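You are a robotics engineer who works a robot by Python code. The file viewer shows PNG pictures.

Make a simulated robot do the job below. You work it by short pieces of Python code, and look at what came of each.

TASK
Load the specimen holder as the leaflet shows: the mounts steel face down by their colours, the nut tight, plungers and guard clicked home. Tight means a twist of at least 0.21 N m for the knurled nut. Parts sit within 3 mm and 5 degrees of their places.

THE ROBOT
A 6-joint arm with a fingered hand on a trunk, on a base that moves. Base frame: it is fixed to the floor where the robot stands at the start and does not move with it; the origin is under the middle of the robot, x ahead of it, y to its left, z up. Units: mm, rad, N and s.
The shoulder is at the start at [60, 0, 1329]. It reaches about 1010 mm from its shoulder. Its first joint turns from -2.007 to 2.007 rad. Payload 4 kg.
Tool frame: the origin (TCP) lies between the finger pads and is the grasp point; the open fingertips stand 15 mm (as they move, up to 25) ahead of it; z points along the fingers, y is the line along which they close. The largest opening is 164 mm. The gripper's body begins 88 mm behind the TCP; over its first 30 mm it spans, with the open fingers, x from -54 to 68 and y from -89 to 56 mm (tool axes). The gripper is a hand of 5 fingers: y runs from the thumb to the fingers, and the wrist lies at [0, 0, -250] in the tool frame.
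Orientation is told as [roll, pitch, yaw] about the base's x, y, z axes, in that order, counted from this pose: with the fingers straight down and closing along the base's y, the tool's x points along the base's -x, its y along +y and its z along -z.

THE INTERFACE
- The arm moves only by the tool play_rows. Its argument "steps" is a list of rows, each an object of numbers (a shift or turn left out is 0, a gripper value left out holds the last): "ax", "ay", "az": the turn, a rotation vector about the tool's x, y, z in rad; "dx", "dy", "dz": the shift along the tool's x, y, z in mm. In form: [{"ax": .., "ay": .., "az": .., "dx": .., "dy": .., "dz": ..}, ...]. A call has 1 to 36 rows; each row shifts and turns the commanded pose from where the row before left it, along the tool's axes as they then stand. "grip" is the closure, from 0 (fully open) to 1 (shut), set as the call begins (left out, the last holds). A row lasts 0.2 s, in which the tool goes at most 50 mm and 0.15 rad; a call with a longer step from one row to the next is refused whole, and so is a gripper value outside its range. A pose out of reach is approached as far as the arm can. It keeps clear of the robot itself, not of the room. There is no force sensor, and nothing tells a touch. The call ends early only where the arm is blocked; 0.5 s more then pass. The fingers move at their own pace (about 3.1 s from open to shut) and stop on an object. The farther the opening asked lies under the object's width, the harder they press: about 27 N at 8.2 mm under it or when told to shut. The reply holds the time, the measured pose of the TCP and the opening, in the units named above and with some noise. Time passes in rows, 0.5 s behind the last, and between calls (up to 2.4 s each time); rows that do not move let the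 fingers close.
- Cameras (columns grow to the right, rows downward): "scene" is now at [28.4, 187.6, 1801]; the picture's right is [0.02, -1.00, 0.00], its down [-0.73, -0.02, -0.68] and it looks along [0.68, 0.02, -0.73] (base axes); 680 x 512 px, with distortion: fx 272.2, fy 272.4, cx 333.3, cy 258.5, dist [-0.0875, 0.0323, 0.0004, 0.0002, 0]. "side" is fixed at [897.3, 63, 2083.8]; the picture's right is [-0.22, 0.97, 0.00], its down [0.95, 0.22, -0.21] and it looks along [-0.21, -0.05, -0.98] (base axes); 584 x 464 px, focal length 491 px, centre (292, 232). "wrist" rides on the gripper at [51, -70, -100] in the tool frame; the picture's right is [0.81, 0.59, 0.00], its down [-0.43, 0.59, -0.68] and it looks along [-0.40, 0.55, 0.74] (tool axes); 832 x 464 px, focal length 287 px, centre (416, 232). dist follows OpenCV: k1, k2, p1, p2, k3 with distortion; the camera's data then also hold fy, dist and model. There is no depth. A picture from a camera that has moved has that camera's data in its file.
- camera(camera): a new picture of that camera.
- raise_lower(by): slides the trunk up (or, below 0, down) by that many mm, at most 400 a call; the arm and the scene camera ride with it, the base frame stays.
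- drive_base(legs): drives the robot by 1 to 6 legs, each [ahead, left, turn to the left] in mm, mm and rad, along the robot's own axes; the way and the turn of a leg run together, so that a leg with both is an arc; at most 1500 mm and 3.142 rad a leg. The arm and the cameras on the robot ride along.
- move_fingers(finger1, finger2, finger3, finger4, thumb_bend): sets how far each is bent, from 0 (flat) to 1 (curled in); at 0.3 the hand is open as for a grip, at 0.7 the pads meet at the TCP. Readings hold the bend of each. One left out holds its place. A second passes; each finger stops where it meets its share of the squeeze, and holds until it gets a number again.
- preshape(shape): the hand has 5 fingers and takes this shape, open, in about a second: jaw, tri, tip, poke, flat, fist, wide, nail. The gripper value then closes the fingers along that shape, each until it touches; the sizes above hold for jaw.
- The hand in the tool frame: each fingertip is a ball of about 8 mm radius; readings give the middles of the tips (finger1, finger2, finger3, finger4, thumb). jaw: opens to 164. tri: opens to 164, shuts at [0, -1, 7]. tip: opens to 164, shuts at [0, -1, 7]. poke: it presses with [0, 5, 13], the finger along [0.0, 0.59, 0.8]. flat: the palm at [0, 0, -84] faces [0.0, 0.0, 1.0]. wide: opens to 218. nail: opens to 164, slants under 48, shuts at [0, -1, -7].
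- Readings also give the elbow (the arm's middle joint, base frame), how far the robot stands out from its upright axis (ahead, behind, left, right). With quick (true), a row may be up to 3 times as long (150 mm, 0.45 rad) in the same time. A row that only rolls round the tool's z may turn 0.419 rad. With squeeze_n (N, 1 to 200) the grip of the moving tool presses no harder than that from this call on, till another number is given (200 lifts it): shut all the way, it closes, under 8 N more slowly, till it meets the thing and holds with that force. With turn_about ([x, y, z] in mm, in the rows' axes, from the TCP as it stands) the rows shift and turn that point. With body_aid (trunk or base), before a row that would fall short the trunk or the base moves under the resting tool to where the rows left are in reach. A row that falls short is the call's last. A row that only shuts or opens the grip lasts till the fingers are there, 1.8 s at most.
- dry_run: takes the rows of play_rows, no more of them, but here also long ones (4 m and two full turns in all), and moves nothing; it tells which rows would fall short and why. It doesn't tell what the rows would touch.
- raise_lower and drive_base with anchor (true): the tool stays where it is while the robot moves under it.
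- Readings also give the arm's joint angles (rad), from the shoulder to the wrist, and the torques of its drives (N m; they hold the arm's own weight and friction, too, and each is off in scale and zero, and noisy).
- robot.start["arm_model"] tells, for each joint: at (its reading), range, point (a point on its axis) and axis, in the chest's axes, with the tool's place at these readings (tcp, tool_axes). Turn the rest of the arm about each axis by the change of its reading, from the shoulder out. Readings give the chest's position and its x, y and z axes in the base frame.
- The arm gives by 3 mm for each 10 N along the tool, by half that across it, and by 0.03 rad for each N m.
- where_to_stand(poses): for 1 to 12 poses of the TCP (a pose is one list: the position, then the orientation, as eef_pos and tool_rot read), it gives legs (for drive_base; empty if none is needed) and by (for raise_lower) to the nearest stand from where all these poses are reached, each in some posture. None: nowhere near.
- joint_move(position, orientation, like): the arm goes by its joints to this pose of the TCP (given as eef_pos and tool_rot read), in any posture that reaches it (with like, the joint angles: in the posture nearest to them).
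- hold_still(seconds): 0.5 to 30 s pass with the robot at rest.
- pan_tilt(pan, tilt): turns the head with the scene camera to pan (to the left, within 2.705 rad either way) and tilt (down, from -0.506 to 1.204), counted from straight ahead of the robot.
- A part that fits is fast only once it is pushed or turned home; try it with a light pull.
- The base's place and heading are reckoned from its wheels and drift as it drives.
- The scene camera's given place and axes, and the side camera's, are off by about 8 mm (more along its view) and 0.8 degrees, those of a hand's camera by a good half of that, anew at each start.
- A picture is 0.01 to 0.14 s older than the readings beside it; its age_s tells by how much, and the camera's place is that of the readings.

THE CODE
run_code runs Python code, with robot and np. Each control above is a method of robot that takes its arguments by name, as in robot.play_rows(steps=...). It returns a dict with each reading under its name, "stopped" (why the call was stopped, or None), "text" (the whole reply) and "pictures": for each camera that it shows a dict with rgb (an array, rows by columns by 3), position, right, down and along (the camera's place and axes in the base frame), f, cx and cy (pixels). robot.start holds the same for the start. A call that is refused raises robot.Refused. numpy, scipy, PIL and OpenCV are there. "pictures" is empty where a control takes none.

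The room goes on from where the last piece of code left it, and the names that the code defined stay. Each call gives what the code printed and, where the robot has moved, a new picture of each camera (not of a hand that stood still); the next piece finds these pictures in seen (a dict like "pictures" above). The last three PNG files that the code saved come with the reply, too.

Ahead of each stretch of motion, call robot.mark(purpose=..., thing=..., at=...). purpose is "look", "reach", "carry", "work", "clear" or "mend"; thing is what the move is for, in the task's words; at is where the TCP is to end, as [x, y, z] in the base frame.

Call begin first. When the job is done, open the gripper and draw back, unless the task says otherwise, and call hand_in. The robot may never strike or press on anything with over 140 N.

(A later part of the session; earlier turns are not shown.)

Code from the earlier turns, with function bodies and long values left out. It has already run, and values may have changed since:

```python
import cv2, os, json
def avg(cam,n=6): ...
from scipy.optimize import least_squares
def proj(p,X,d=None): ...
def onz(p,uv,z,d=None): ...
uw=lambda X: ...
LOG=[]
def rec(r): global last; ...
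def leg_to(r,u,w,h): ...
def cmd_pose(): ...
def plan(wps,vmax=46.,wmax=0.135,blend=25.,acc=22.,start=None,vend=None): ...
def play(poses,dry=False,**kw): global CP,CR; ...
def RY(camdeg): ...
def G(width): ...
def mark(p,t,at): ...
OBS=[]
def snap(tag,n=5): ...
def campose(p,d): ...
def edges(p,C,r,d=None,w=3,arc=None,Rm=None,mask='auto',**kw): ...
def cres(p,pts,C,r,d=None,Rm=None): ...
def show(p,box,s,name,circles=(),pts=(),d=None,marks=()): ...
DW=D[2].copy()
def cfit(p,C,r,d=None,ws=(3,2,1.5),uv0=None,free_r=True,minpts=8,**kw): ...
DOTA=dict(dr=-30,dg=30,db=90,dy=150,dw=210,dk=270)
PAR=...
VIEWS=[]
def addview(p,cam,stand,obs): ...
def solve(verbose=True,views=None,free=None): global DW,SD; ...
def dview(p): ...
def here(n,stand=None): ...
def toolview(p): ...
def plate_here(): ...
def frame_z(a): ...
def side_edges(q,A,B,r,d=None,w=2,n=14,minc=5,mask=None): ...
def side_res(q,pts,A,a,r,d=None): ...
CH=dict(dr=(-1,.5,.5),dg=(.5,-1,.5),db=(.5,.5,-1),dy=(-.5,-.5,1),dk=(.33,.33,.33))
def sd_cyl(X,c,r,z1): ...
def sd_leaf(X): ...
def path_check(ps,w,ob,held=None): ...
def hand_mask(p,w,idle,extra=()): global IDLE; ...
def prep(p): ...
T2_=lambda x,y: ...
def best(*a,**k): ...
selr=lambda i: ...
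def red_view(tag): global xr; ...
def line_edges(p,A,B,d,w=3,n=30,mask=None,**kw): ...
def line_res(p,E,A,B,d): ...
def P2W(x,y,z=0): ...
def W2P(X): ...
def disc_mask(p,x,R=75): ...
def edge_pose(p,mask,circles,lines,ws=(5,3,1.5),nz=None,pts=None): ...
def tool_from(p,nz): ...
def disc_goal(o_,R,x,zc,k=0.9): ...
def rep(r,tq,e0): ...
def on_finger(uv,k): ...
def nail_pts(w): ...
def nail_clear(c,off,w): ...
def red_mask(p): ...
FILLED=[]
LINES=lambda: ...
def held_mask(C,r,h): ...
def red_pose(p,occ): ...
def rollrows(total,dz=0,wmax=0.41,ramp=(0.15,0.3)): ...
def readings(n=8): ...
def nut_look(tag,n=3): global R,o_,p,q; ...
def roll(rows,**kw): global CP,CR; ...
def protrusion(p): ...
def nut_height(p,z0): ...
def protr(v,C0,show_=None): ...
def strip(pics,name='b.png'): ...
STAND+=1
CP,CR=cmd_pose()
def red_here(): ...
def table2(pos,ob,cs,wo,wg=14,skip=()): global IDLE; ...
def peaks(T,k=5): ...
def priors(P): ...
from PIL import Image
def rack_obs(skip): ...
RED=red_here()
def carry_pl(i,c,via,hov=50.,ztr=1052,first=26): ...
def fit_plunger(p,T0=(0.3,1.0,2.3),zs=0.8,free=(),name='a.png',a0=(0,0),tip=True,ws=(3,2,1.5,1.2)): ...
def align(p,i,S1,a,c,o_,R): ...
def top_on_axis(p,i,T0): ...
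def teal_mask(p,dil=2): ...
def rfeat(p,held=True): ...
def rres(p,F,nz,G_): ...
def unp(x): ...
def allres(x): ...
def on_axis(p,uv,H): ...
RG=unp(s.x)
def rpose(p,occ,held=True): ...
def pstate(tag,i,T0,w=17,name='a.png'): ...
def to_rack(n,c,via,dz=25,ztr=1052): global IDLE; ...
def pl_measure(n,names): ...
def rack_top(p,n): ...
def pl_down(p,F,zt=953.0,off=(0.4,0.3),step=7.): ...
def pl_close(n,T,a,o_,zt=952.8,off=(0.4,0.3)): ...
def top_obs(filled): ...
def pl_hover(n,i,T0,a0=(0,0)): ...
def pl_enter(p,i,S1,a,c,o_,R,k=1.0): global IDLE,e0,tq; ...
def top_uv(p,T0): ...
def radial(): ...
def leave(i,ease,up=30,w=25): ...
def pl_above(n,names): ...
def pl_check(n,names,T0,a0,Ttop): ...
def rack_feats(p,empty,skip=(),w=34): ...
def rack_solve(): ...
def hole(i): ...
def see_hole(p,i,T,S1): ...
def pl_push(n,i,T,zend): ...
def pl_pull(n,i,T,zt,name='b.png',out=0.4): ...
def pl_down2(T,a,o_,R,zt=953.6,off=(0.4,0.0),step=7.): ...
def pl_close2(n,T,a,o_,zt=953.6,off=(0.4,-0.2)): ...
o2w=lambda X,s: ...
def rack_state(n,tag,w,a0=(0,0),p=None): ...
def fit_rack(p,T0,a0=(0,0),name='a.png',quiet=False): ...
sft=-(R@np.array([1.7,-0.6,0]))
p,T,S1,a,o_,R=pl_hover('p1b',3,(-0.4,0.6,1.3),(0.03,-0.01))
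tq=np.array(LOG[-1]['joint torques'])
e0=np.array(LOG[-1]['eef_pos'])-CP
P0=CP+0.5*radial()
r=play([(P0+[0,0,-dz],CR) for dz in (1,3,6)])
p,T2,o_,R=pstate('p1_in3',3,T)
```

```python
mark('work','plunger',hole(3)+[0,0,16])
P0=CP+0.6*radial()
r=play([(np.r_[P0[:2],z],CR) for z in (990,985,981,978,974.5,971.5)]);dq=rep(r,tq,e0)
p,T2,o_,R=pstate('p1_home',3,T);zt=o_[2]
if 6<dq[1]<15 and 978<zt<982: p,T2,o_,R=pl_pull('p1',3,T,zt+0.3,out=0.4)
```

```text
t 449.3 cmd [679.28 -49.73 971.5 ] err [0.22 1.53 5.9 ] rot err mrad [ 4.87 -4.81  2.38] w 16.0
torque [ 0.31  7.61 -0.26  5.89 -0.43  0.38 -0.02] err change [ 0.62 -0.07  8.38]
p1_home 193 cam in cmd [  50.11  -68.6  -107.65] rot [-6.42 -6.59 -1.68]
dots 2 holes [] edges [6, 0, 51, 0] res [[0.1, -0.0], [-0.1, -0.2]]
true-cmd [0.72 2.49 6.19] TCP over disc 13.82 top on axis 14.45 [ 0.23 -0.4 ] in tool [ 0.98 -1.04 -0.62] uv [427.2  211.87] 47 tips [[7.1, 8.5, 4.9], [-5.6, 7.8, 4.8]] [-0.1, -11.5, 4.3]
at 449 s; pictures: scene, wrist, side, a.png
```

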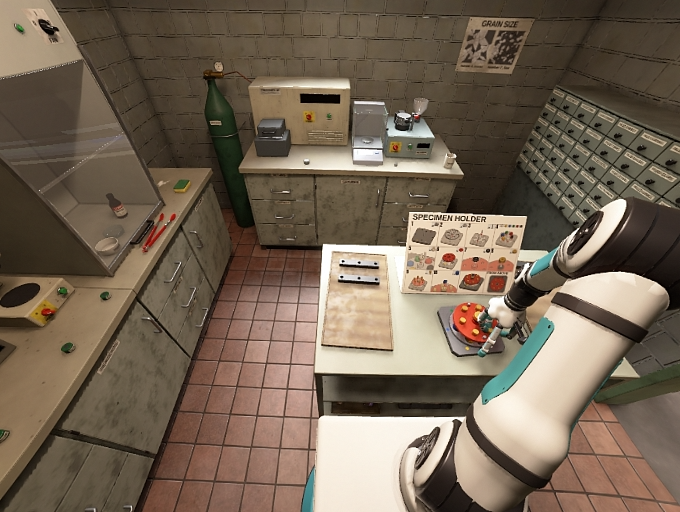

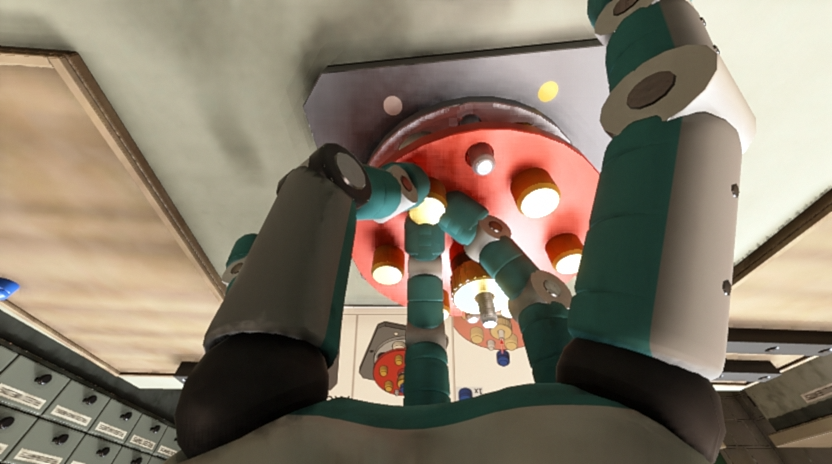

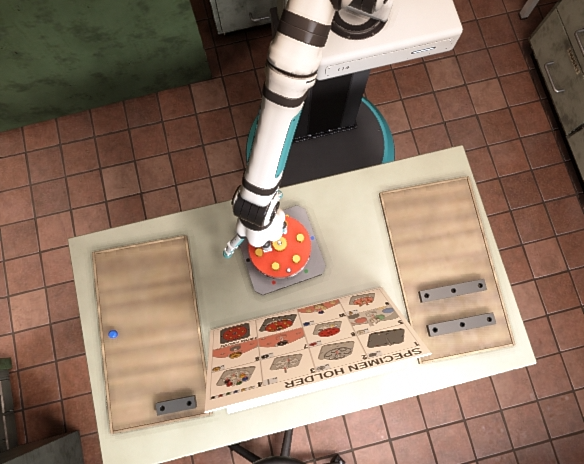

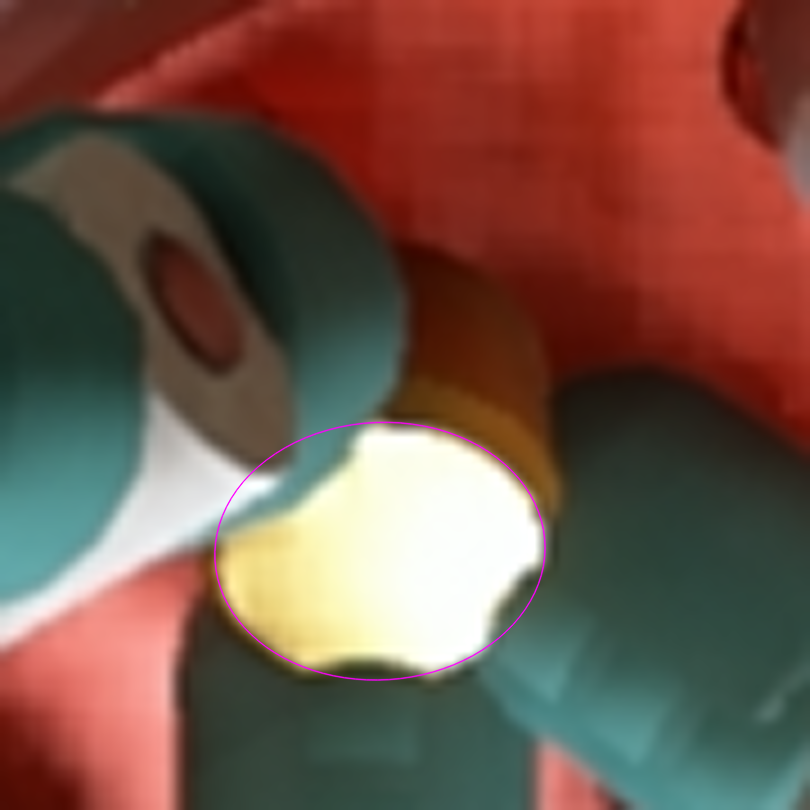

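```python
p,T2,o_,R=pl_pull('p1',3,T,zt+0.4,out=0.5)
```

```text
t 450.2 cmd [679.77 -49.83 982.29] err [-1.37  1.63 -2.39] rot err mrad [3.58 1.46 1.38] w 15.5
torque [ 0.89 -2.61 -0.09  0.61 -0.54  0.67  0.  ] err change [-0.97  0.03  0.09]
pull N about 9.3 side N 2.7 1.6
p1_pull 194 cam in cmd [ 50.15 -68.76 -97.36] rot [-4.33 -0.56  0.38]
dots 2 holes [] edges [6, 0, 52, 0] res [[0.1, -0.1], [-0.1, -0.1]]
true-cmd [-0.03  2.23 -3.89] TCP over disc 14.53 top on axis 14.2 [ 0.3  -0.51] in tool [ 0.81 -0.65  0.34] uv [427.28 211.26] 42 tips [[7.6, 10.2, 5.0], [-6.1, 9.2, 4.1]] [-0.7, -11.2, 4.1]
at 450 s; pictures: scene, wrist, side, b.png
```

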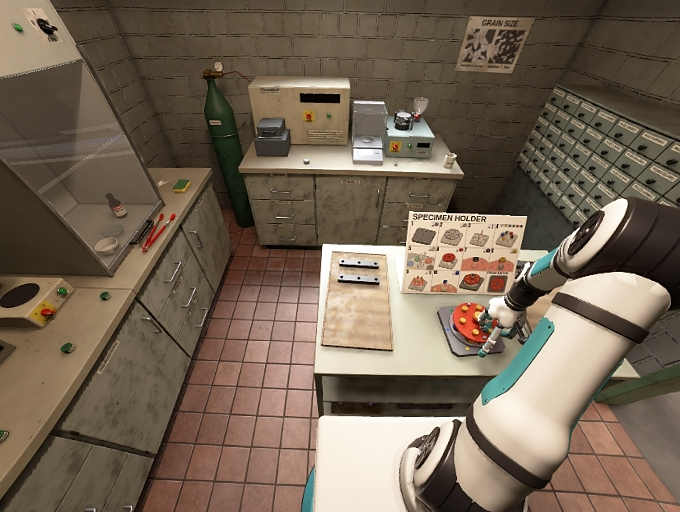

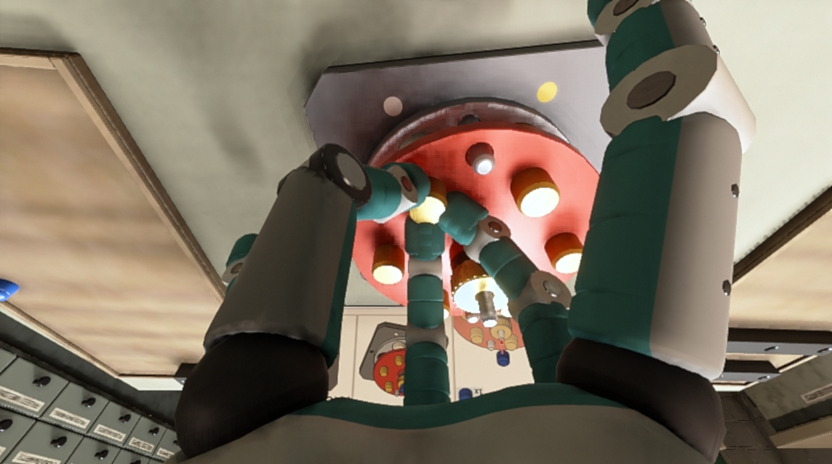

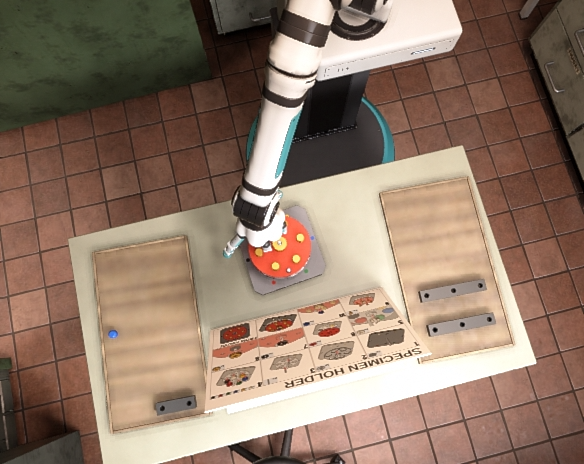

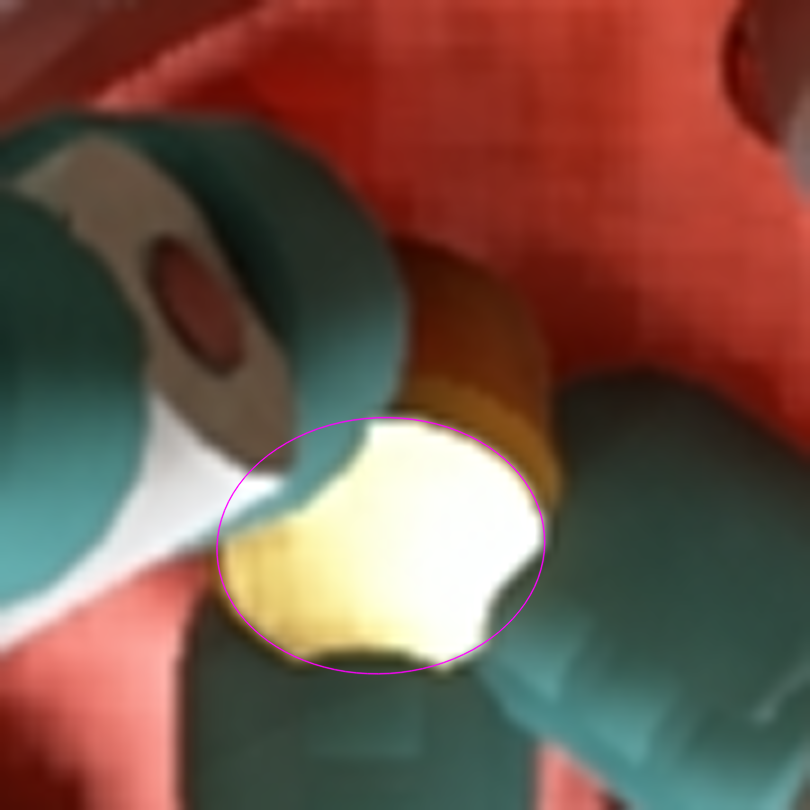

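```python
P0=CP+[0,0,-2.6];top=np.r_[P0[:2],1060.];mark('clear','plunger',top)
r=play([(P0,CR),(P0,CR)]+[(P0+[0,0,z],CR) for z in (3,10,22,40,60,75)]+[(top,CR)],grip=G(25));FILLED.append(3)
p=snap('q3_left');o_,R=rpose(p,hand_mask(p,25,r['bend'][0]),held=False)
show(p,(280,40,620,280),3,'a.png',[(hole(k)+[0,0,14.3],8.25) for k in FILLED],d=DW+p['nz'])
print({k:v for k,v in PAR.items() if k[0]=='s' and k[1:].isdigit()},here('cap'),uw(here('cap')))
print(leg_to(last,138,-305,0.468),last.keys())
print([ (v['p'].get('tag'),v['cam'],v['stand']) for v in VIEWS if 'cap' in v['obs']])
```

```text
t 452.5 cmd [ 679.77  -49.83 1060.  ] err [ 0.33  2.93 -1.5 ] rot err mrad [0.45 1.93 0.4 ] w 25.5
q3_left 195 cam in cmd [ 51.74 -67.23 -99.65] rot [ 1.4   0.95 -0.49]
dots 2 holes [] edges [18, 14, 60, 5] res [[-0.0, -0.0], [-0.0, -0.2]]
{'s1': array([1.77, 2.07, 0.01]), 's2': array([-1.42,  2.4 ,  0.01]), 's3': array([1.24, 4.78, 0.  ]), 's4': array([-0.98,  4.03,  0.  ])} [ 982.18 -337.    925.69] [ 723.9  -744.45  925.69]
[0.9406886892138767, -259.56143477410603, 0.0] dict_keys(['stopped', 'text', 'time_s', 'eef_pos', 'tool_rot', 'grip_width', 'shape', 'bend', 'fingertips', 'joint angles', 'joint torques', 'elbow', "joints allow a turn about the tool's z of", 'trunk travel left (down, up)', 'robot x, y, heading', 'stands out', 'chest position', 'chest axes', 'head pan, tilt', 'pictures'])
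[(None, 'DS', 0), (None, 'DC', 0), (None, 'DW', 1), ('holder_carry', 'DW', 1), ('right_arrive', 'DW', 3), ('wash_above', 'DW', 3), ('wash_at', 'DW', 3)]
at 452 s; pictures: scene, wrist, side, a.png
```

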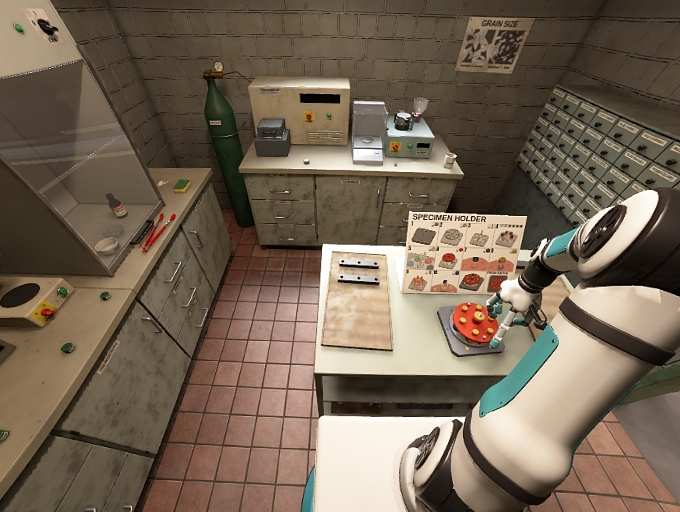

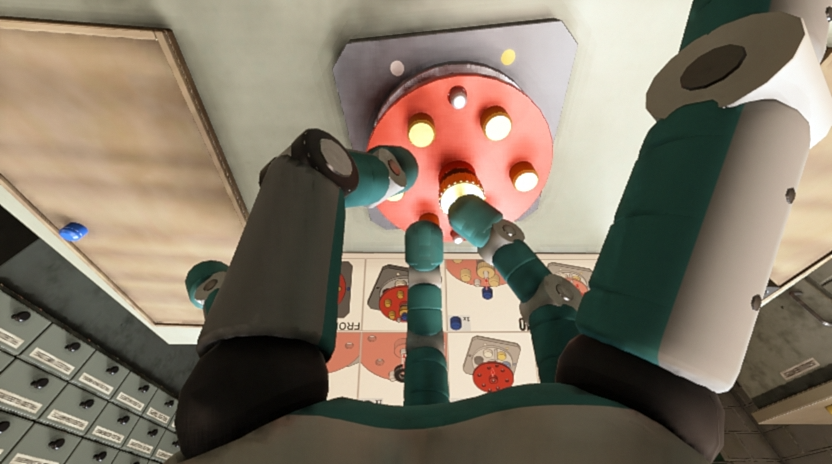

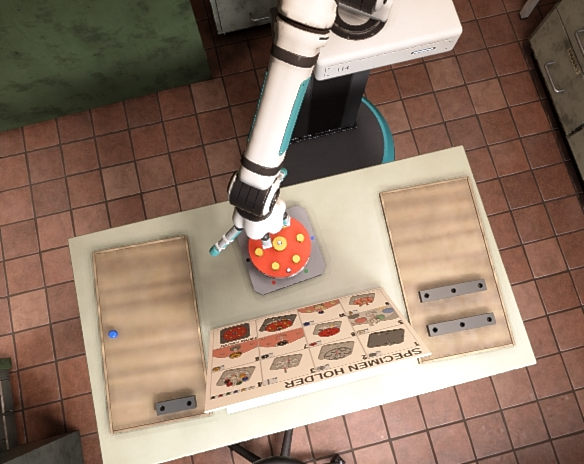

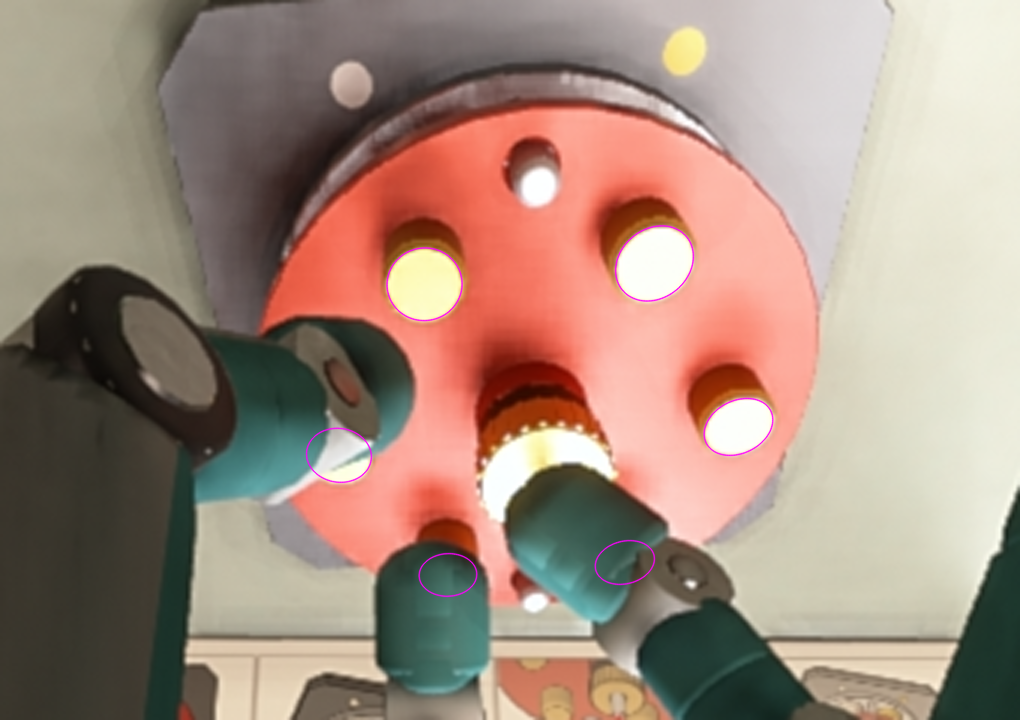

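```python
tags={p['tag']:p for p in OBS}
def cropup(p,uv,hw,s): 
    x,y=int(uv[0]),int(uv[1]);im=np.pad(p['rgb'],((hw,hw),(hw,hw),(0,0)))[y:y+2*hw,x:x+2*hw];return cv2.resize(np.ascontiguousarray(im),None,fx=s,fy=s,interpolation=cv2.INTER_CUBIC)
ims=[]
for t_ in ('right_arrive','wash_above','wash_at'):
    pp=tags[t_];ims.append(cropup(pp,proj(pp,here('cap',3),dview(pp))[0],40,5))
Image.fromarray(np.hstack(ims)).save('a.png')
pp=tags['p4_hover'];Image.fromarray(cv2.resize(np.ascontiguousarray(pp['rgb'][0:300,680:832][::-1,::-1]),None,fx=3,fy=3,interpolation=cv2.INTER_CUBIC)).save('b.png')
pp=tags['p2_hover'];Image.fromarray(cv2.resize(np.ascontiguousarray(pp['rgb'][20:300,0:300][::-1,::-1]),None,fx=3.5,fy=3.5,interpolation=cv2.INTER_CUBIC)).save('c.png')
```

```text
at 452 s; pictures: a.png, b.png, c.png
```

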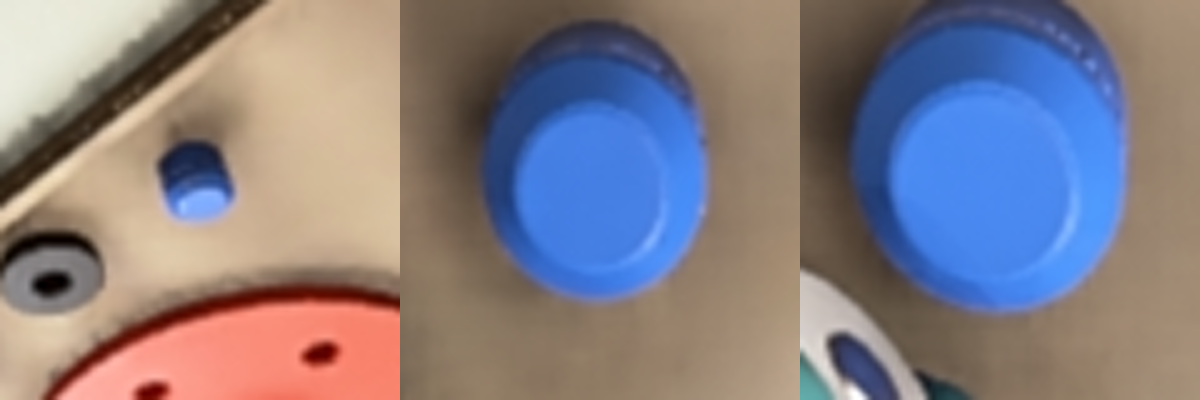

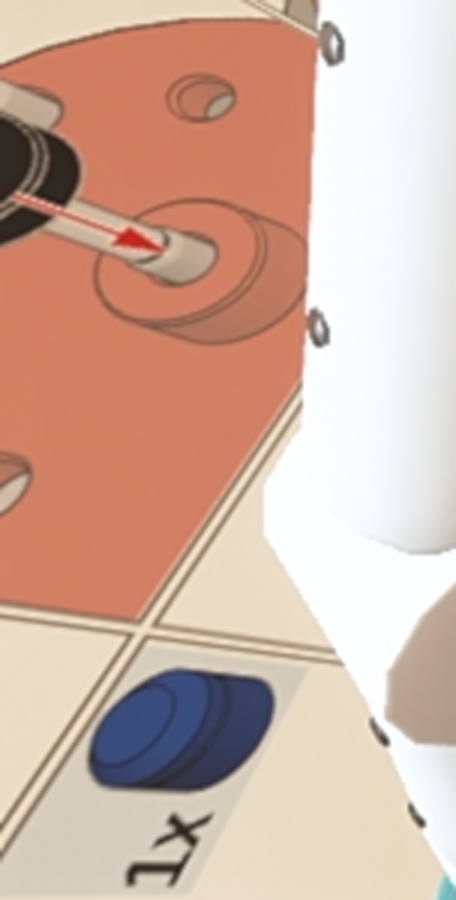

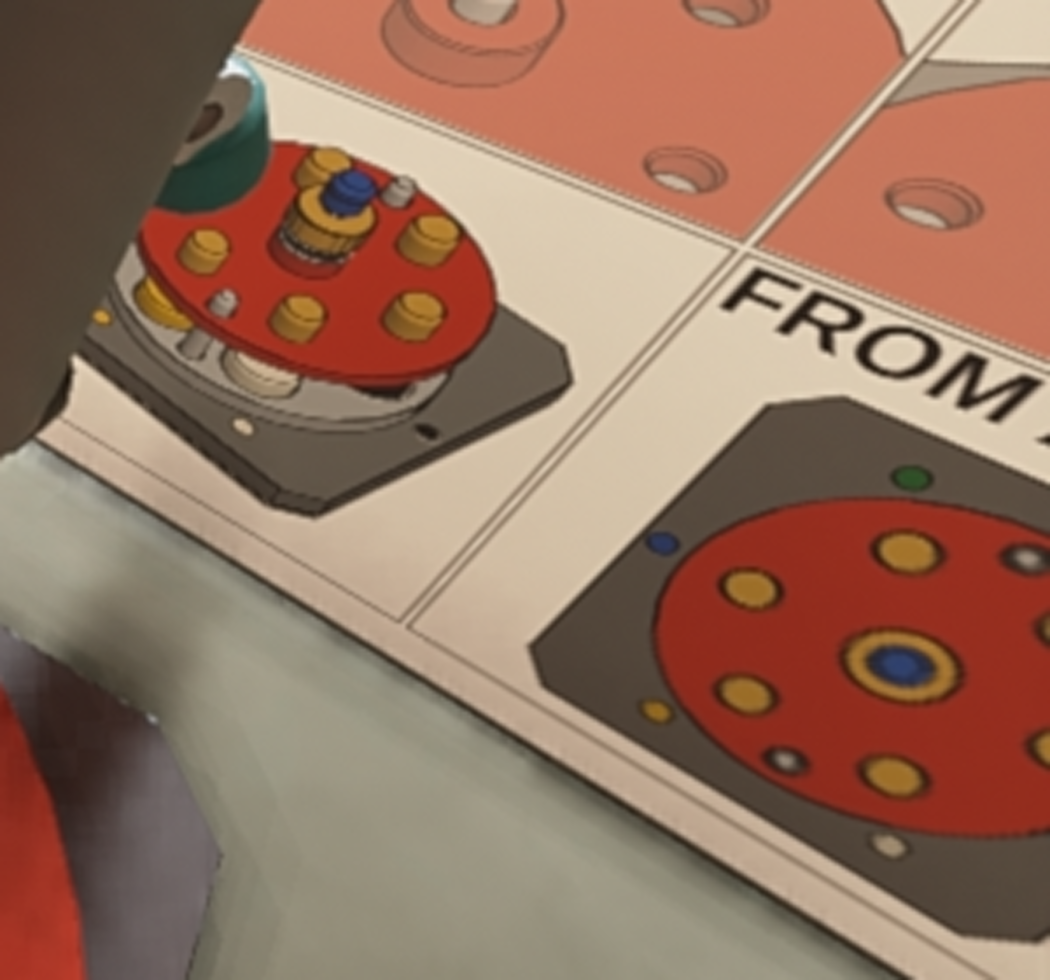

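```python
KEEP4=dict(RED=RED.copy(),RG={k:v.copy() for k,v in RG.items()},holes=[hole(i) for i in range(6)],S4=PAR['s4'].copy(),PL=plate_here().copy())
mark('reach','guard',here('cap')+[0,0,3])
r=rec(robot.drive_base(legs=[leg_to(last,138,-305,0.468)]));print(r['text'])
STAND+=1;PAR['s5']=PAR['s4'].copy();CP,CR=cmd_pose();print(CP,uw(CP))
p=snap('cap_arrive');pc=avg('scene',5)
show(p,(0,0,832,464),1.6,'a.png',marks=[here('cap')]+[here(k) for k in DOTA]+[here('stud')])
print([ (list(v['obs'])) for v in VIEWS if v['cam']=='DC' and v['stand']==4])
```

```text
time_s: 454.8
eef_pos: [796.8, -277.5, 1059.3]
tool_rot: [-0.01, 0.007, -0.471]
grip_width: 25.7
shape: tri
bend: [0.0, 0.64, 0.64, 0.0, 0.64]
fingertips: [[111.7, -37.5, -10.6], [11.6, 15.2, 5.8], [-11.6, 16.0, 6.7], [-110.5, -35.9, -8.0], [-0.3, -20.4, 6.0]]
joint angles: [0.661, 0.417, 0.0, 1.929, -0.009, 0.803, -1.288]
joint torques: [1.15, -18.36, 0.86, -8.7, 0.0, 0.08, 0.08]
elbow: [486.7, -216.5, 1564.4]
trunk travel left (down, up): [-787.0, 203.0]
robot x, y, heading: [258.5, -210.7, 0.469]
stands out: [514.0, 348.0, 308.0, 428.0]
chest position: [260.8, -208.0, 1258.9]
chest axes: [[0.8928, 0.4505, -0.0011], [-0.4505, 0.8928, 0.0005], [0.0012, 0.0001, 1.0]]
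head pan, tilt: [0.023, 0.817]
[ 797.07 -277.38 1059.79] [ 585.71 -607.62 1059.79]
cap_arrive 196 cam in cmd [  49.3   -69.87 -100.57] rot [ 0.2  -0.92 -0.75]
[['db', 'dg']]
at 455 s; pictures: scene, wrist, side, a.png
```

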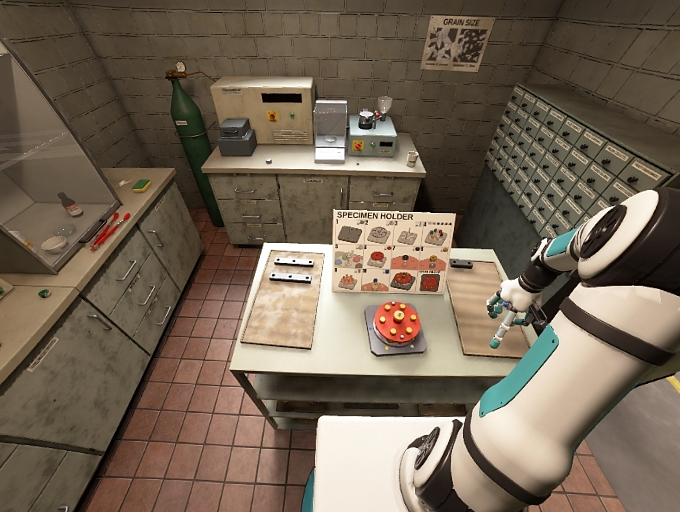

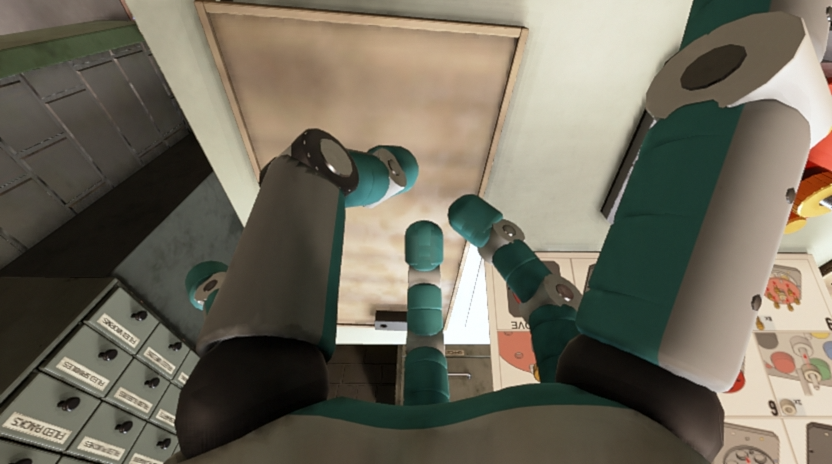

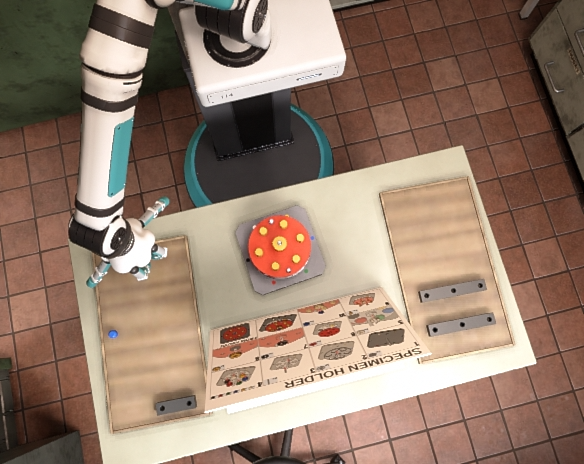

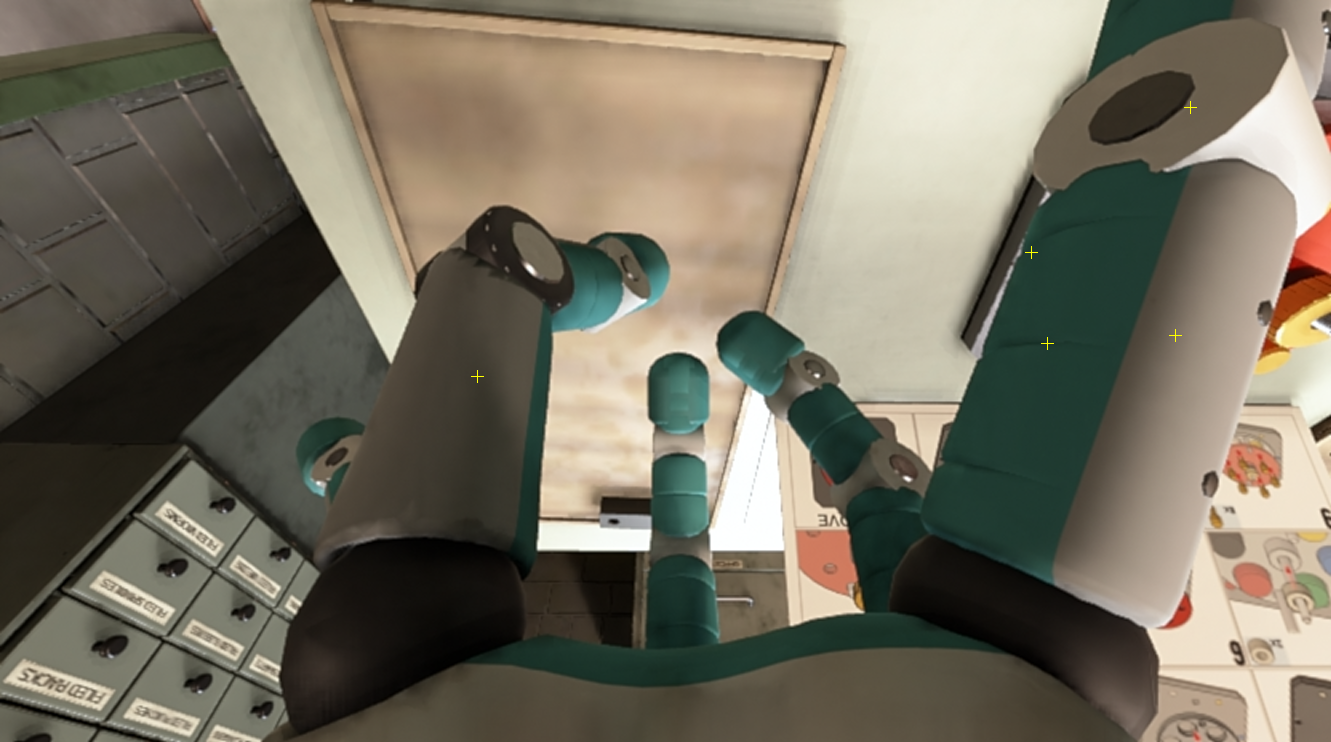

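```python
o={}
for k in DOTA:
    X=here(k);uv=proj(pc,X,PAR['DC'])[0];x,y=int(uv[0]),int(uv[1])
    if k in('db','dy','dg'):
        im=pc['rgb'].astype(float)[y-3:y+4,x-3:x+4];sc=-(im@np.array(CH[k]));sc=np.clip(sc-np.median(sc)-4,0,None)
        if k=='dy': sc=np.clip((im[...,0]+im[...,1])/2-im[...,2]-25,0,None)
        if sc.sum()>10:
            yy,xx=np.mgrid[y-3:y+4,x-3:x+4];c=np.array([(sc*xx).sum(),(sc*yy).sum()])/sc.sum()+0.5;o[k]=(*c,0.3);print(k,c-uv,sc.max().round())
show(pc,(355,290,440,365),10,'a.png',d=PAR['DC'],marks=[here(k) for k in DOTA]+[here('stud')],pts=[np.array([v[:2] for v in o.values()])])
X=here('cap');ps=plan([(np.r_[X[:2],X[2]+95],RY(158),70),(X+[0,0,28],RY(158))],vend=10,vmax=38)
path_check(ps,36,{'leaf':sd_leaf,'cap':lambda Y:sd_cyl(Y,X,11,X[2]+3)});play(ps,dry=True)
```

```text
dg [-1.64 -1.6 ] 42.0
db [-0.08  0.29] 46.0
dy [-0.14  0.22] 85.0
10 rows; least clearances [('cap', (14.0, 10))]
10 every row is in reach
at 455 s; pictures: scene, wrist, side, a.png
```

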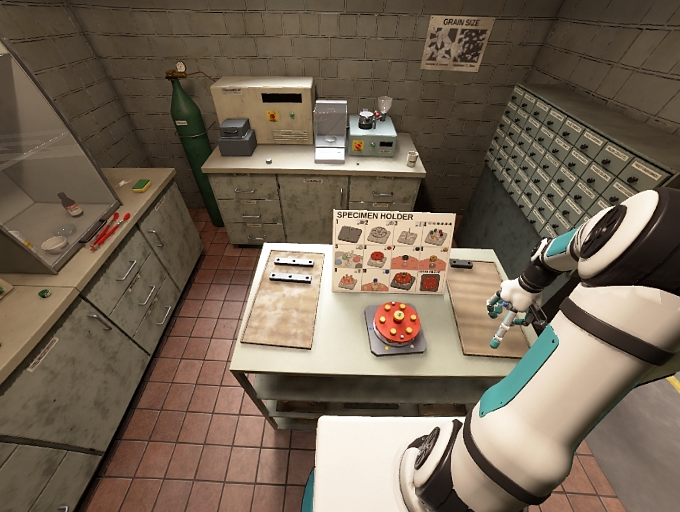

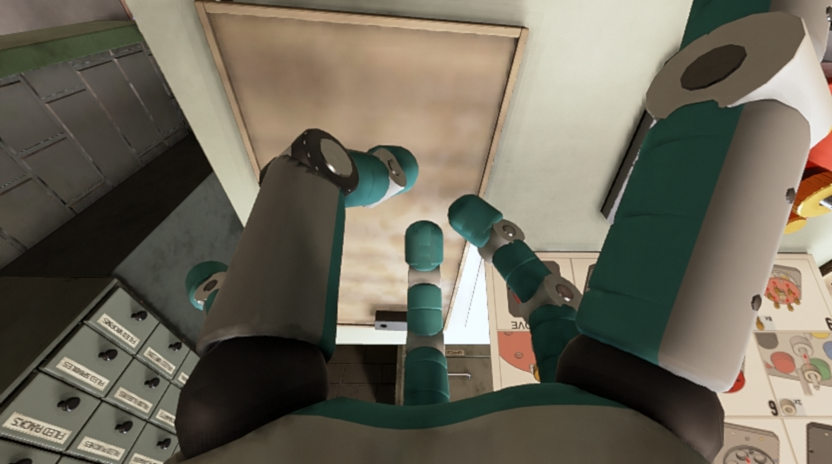

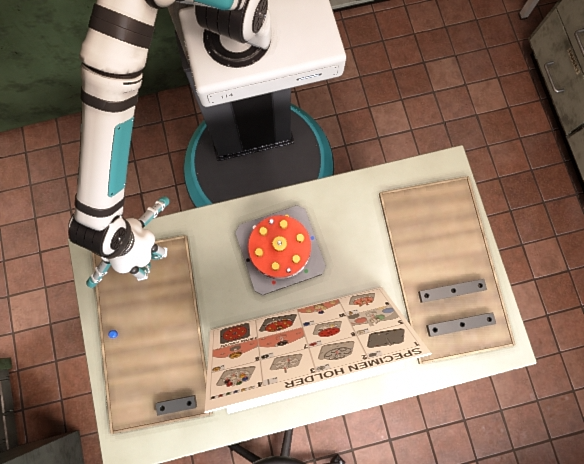

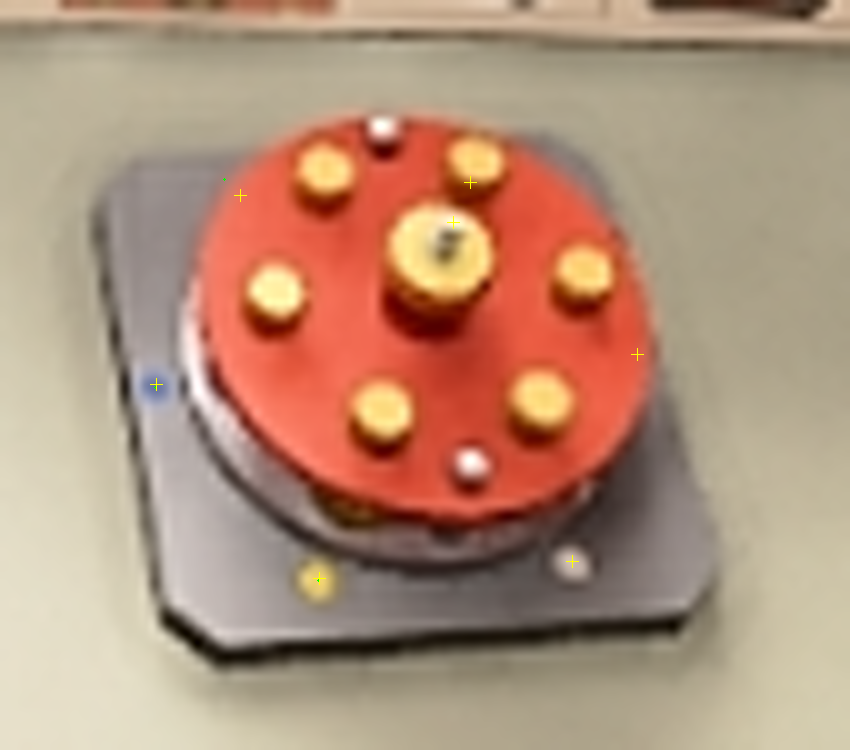

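```python
o.pop('dg');addview(pc,'DC',STAND,o);solve(False);print(PAR['s5'])
X=here('cap');ps=plan([(np.r_[X[:2],X[2]+95],RY(158),70),(X+[0,0,30],RY(158))],vend=10,vmax=38)
mark('reach','guard',X+[0,0,3])
r=play(ps,grip=G(37))
p=snap('cap_above');uv=proj(p,X,DW)[0];print(uv)
show(p,(385,140,465,220),11,'a.png',[(X+[0,0,1],7.3),(np.r_[X[:2],911.2],10.5)])
```

```text
[0.02 4.03 0.  ]
t 457.2 cmd [ 981.06 -337.11  955.69] err [-0.66 -1.29 -1.09] rot err mrad [-1.2   2.92 -4.63] w 38.6
cap_above 197 cam in cmd [  50.03  -71.72 -100.51] rot [ 2.1  -0.91  3.64]
[427.43 181.39]
at 457 s; pictures: scene, wrist, side, a.png
```

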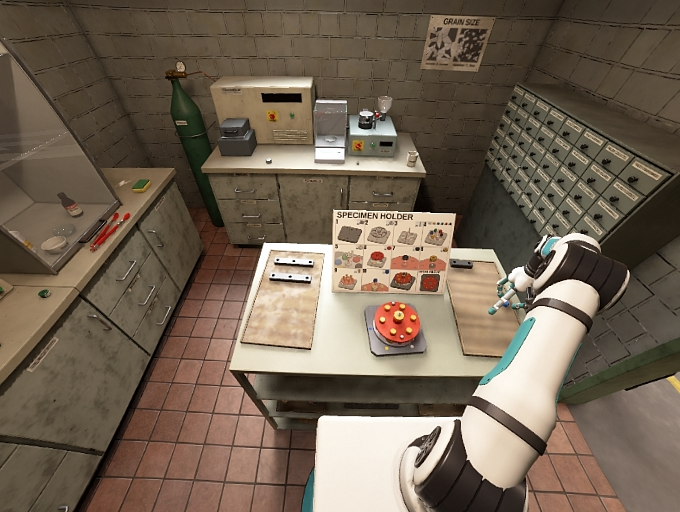

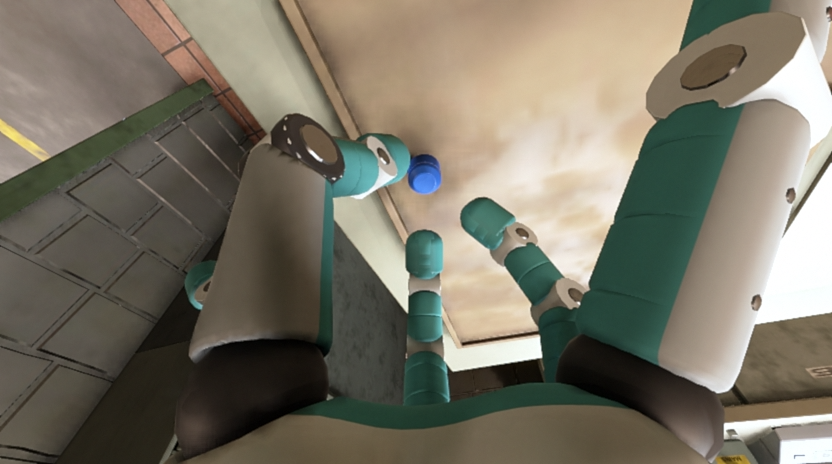

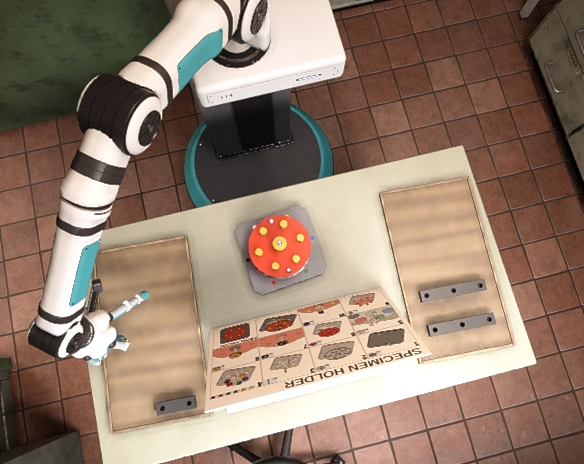

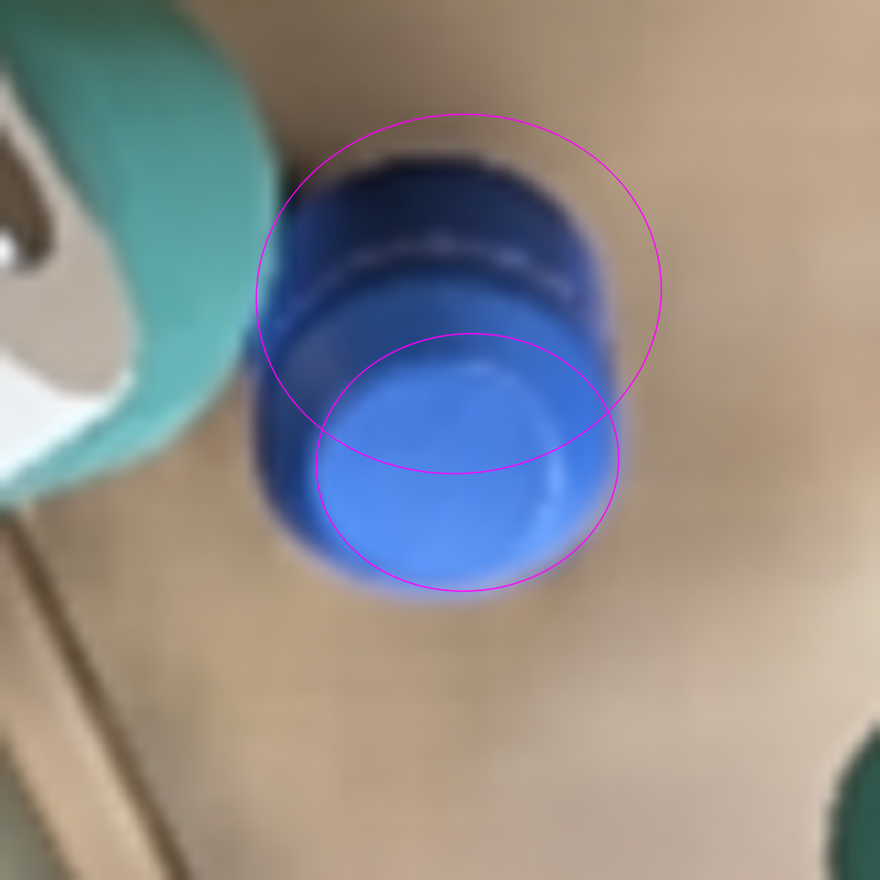

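```python
CD=dict(rt=6.1,r1=9.2,r2=8.8,d1=4.0,d2=7.0,h=15.5);BC=(1,0,-1)
def cap_geo(x,D):
    a=np.r_[x[3:5],1.];a/=np.linalg.norm(a);T=x[:3];return a,frame_z(a),T,T+a*D['d1'],T+a*D['d2'],T+a*D['h']
def fit_cap(p,T0,a0=(0,0),free=(),zs=0.01,sa=0.001,name='a.png',ws=(4,2.5,1.6,1.2,1.2),zfloor=None,mask=None,quiet=False):
    q=toolview(p);prep(q);im=p['rgb'].astype(float)
    mk=cv2.dilate(((im[...,1]>im[...,0]+4)&(im[...,1]>im[...,2]-12)&(im[...,0]<170)).astype(np.uint8),np.ones((3,3),np.uint8))>0
    if mask is not None: mk|=mask
    keys=list(free);x=np.r_[T0,a0,[CD[k] for k in keys]].astype(float);Z=np.zeros((0,2));x0=x.copy()
    for w in ws:
        D={**CD,**dict(zip(keys,x[5:]))};a,Rm,T,A,B,C=cap_geo(x,D);kw=dict(w=w,Rm=Rm,mask=mk)
        E=[edges(q,A,D['r1'],arc=(92,150),sign=1,ch=BC,minc=8,**kw),edges(q,C,D['r2'],arc=(0,85),sign=1,ch=BC,minc=8,**kw),side_edges(q,B+a,C-a,D['r2'],w=w,n=8,mask=mk),side_edges(q,A,B,D['r1'],w=w,n=4,mask=mk),
           edges(q,T,D['rt'],arc=(0,120),minc=5,**kw) if w<2 else Z,edges(q,A,D['r1'],arc=(0,60),sign=-1,minc=5,**kw) if w<2 else Z]
        def rr(x):
            D={**CD,**dict(zip(keys,x[5:]))};a,Rm,T,A,B,C=cap_geo(x,D)
            r_=np.r_[cres(q,E[0],A,D['r1'],DW,Rm),cres(q,E[1],C,D['r2'],DW,Rm),side_res(q,E[2],B,a,D['r2']),side_res(q,E[3],A,a,D['r1']),cres(q,E[4],T,D['rt'],DW,Rm),cres(q,E[5],A,D['r1'],DW,Rm)]
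            return np.r_[np.sign(r_)*np.sqrt(np.log1p((r_/max(0.4,w/5))**2)),(x[3:5]-x0[3:5])/(sa if w<2 else 0.001),((x[2]-T0[2]) if zfloor is None else (C[2]-zfloor))/zs,(x[5:]-x0[5:])/(0.3 if w>2 else 2.)]
        s=least_squares(rr,x,x_scale=np.r_[1,1,1,.02,.02,np.ones(len(keys))]);x=s.x
    D={**CD,**dict(zip(keys,x[5:]))};a,Rm,T,A,B,C=cap_geo(x,D);uv=proj(q,T,DW)[0].astype(int)
    if not quiet:
        show(q,(uv[0]-35,uv[1]-45,uv[0]+35,uv[1]+30),11,name,[(T,D['rt'],Rm),(A,D['r1'],Rm),(C,D['r2'],Rm)],pts=[e for e in E if len(e)])
        print('top',T,'bottom',C,'tilt',np.degrees(a[:2]).round(1),{k:round(D[k],2) for k in keys},[len(e) for e in E])
    return T,C,a,D
o_,R=tool_from(p,np.zeros(6));print(o_-CP);zf=o_[2]-911.2
T0=onz(toolview(p),(385+437/11,140+472/11),zf-15.5,DW);a0=(R.T@[0,0,-1.])[:2]
T,C,a,D=fit_cap(p,T0,a0,free=('rt','r1','r2','d1','h'),zfloor=zf)
for t_ in ('wash_above','wash_at'):
    pp=tags[t_];d=dview(pp);g=cfit(pp,here('cap',3)+[0,0,1],6.5,d=d,mask=None,ws=(6,3,2,1.2),minc=5);g2=cfit(pp,here('cap',3)+[0,0,-3],9.6,d=d,mask=None,ws=(5,3,2,1.2),arc=(80,180),ch=BC,sign=1)
    print(t_,g[0],g[1],g2[0],g2[1],campose(pp,d)[0])
```

```text
[-1.62 -1.38 -0.79]
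top [-1.62  2.12 28.92] bottom [-1.63  2.16 43.7 ] tilt [-0.1  0.2] {'rt': np.float64(6.22), 'r1': np.float64(8.87), 'r2': np.float64(8.95), 'd1': np.float64(2.51), 'h': np.float64(14.78)} [20, 21, 11, 8, 28, 20]
wash_above [ 979.62 -337.78  926.69] 7.30572200505698 [ 979.23 -338.82  922.69] 9.065516604429245 [ 945.11 -338.83 1051.23]
wash_at [ 979.47 -337.7   926.69] 7.326798111180436 [ 979.18 -338.89  922.69] 9.18598875005213 [ 947.41 -329.92 1026.29]
at 457 s; pictures: a.png
```

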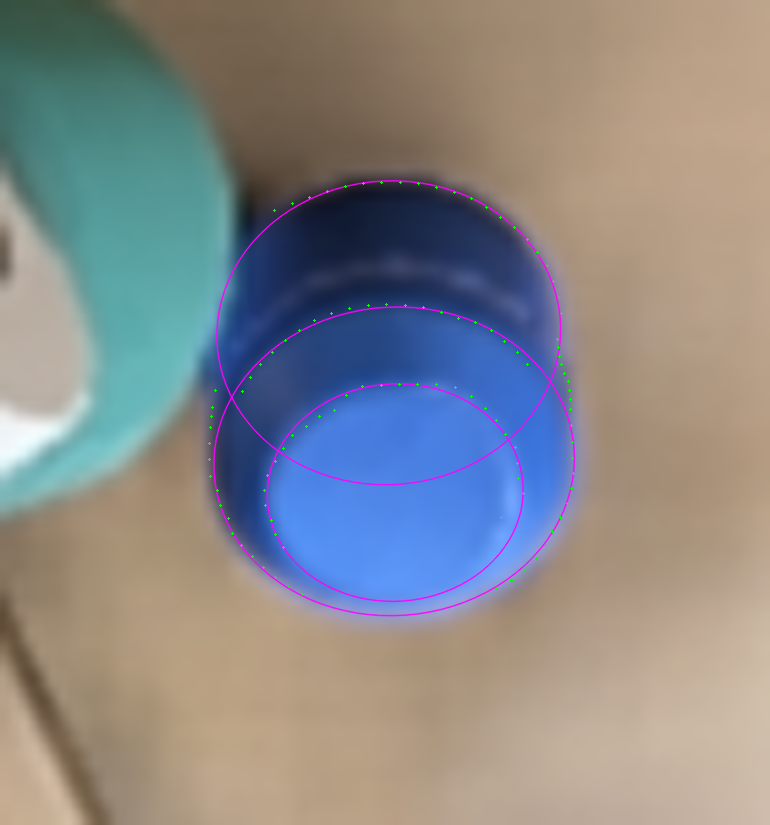

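```python
CD.update(rt=6.2,r1=8.95,r2=8.95,d1=2.55,d2=6.0,h=14.9)
def arm_err(p):
    o,R=tool_from(p,np.zeros(6));return 0.5*(o-p['CP'])+0.5*(np.array(p['read']['eef_pos'])-p['CP']),R
e,R=arm_err(p);Xc=CP+e+R@T;Xc[2]=926.1;print(Xc,e)
err=0.55*e+0.45*np.array([0.3,0.2,-1.9]);t=Xc+[0,0,3.0]-R@np.array([0.3,0.2,0])-err
t1=np.r_[t[:2],CP[2]-2];nn=int(np.ceil((t1[2]-t[2])/7))
r=play([(t1,CR)]+[(t1+(t-t1)*(i+1)/nn,CR) for i in range(nn)],grip=G(35));print(r['joint torques'],LOG[-2]['joint torques'])
p=snap('cap_down');e,R=arm_err(p);zf=(CP+e)[2]-911.2;print(e,zf)
T,C,a,D=fit_cap(p,np.array([0.3,0.2,zf-14.9]),(R.T@[0,0,-1.])[:2],zfloor=zf)
T_,C_,a_,D_=fit_cap(p,T,a[:2],zfloor=zf,zs=3,name='b.png')
```

```text
[ 982.5  -338.32  926.1 ] [-1.14 -1.34 -0.94]
t 458.6 cmd [ 983.03 -338.03  930.47] err [ 0.47 -0.27  0.23] rot err mrad [-2.51  4.44 -3.63] w 34.6
[1.58, -28.57, 1.37, -9.42, -0.08, 0.06, -0.09] [1.1, -28.03, 0.79, -9.62, -0.04, -0.03, 0.02]
cap_down 198 cam in cmd [  49.49  -69.37 -100.53] rot [ 2.19 -0.33  2.26]
[ 0.46 -0.18 -0.29] 18.981258471444107
top [ 1.09 -0.21  4.08] bottom [ 1.07 -0.17 18.98] tilt [-0.1  0.2] {} [24, 33, 16, 8, 36, 25]
top [ 1.29 -0.52  3.53] bottom [ 1.26 -0.49 18.43] tilt [-0.1  0.1] {} [24, 33, 16, 8, 35, 25]
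at 459 s; pictures: scene, wrist, side, a.png, b.png
```

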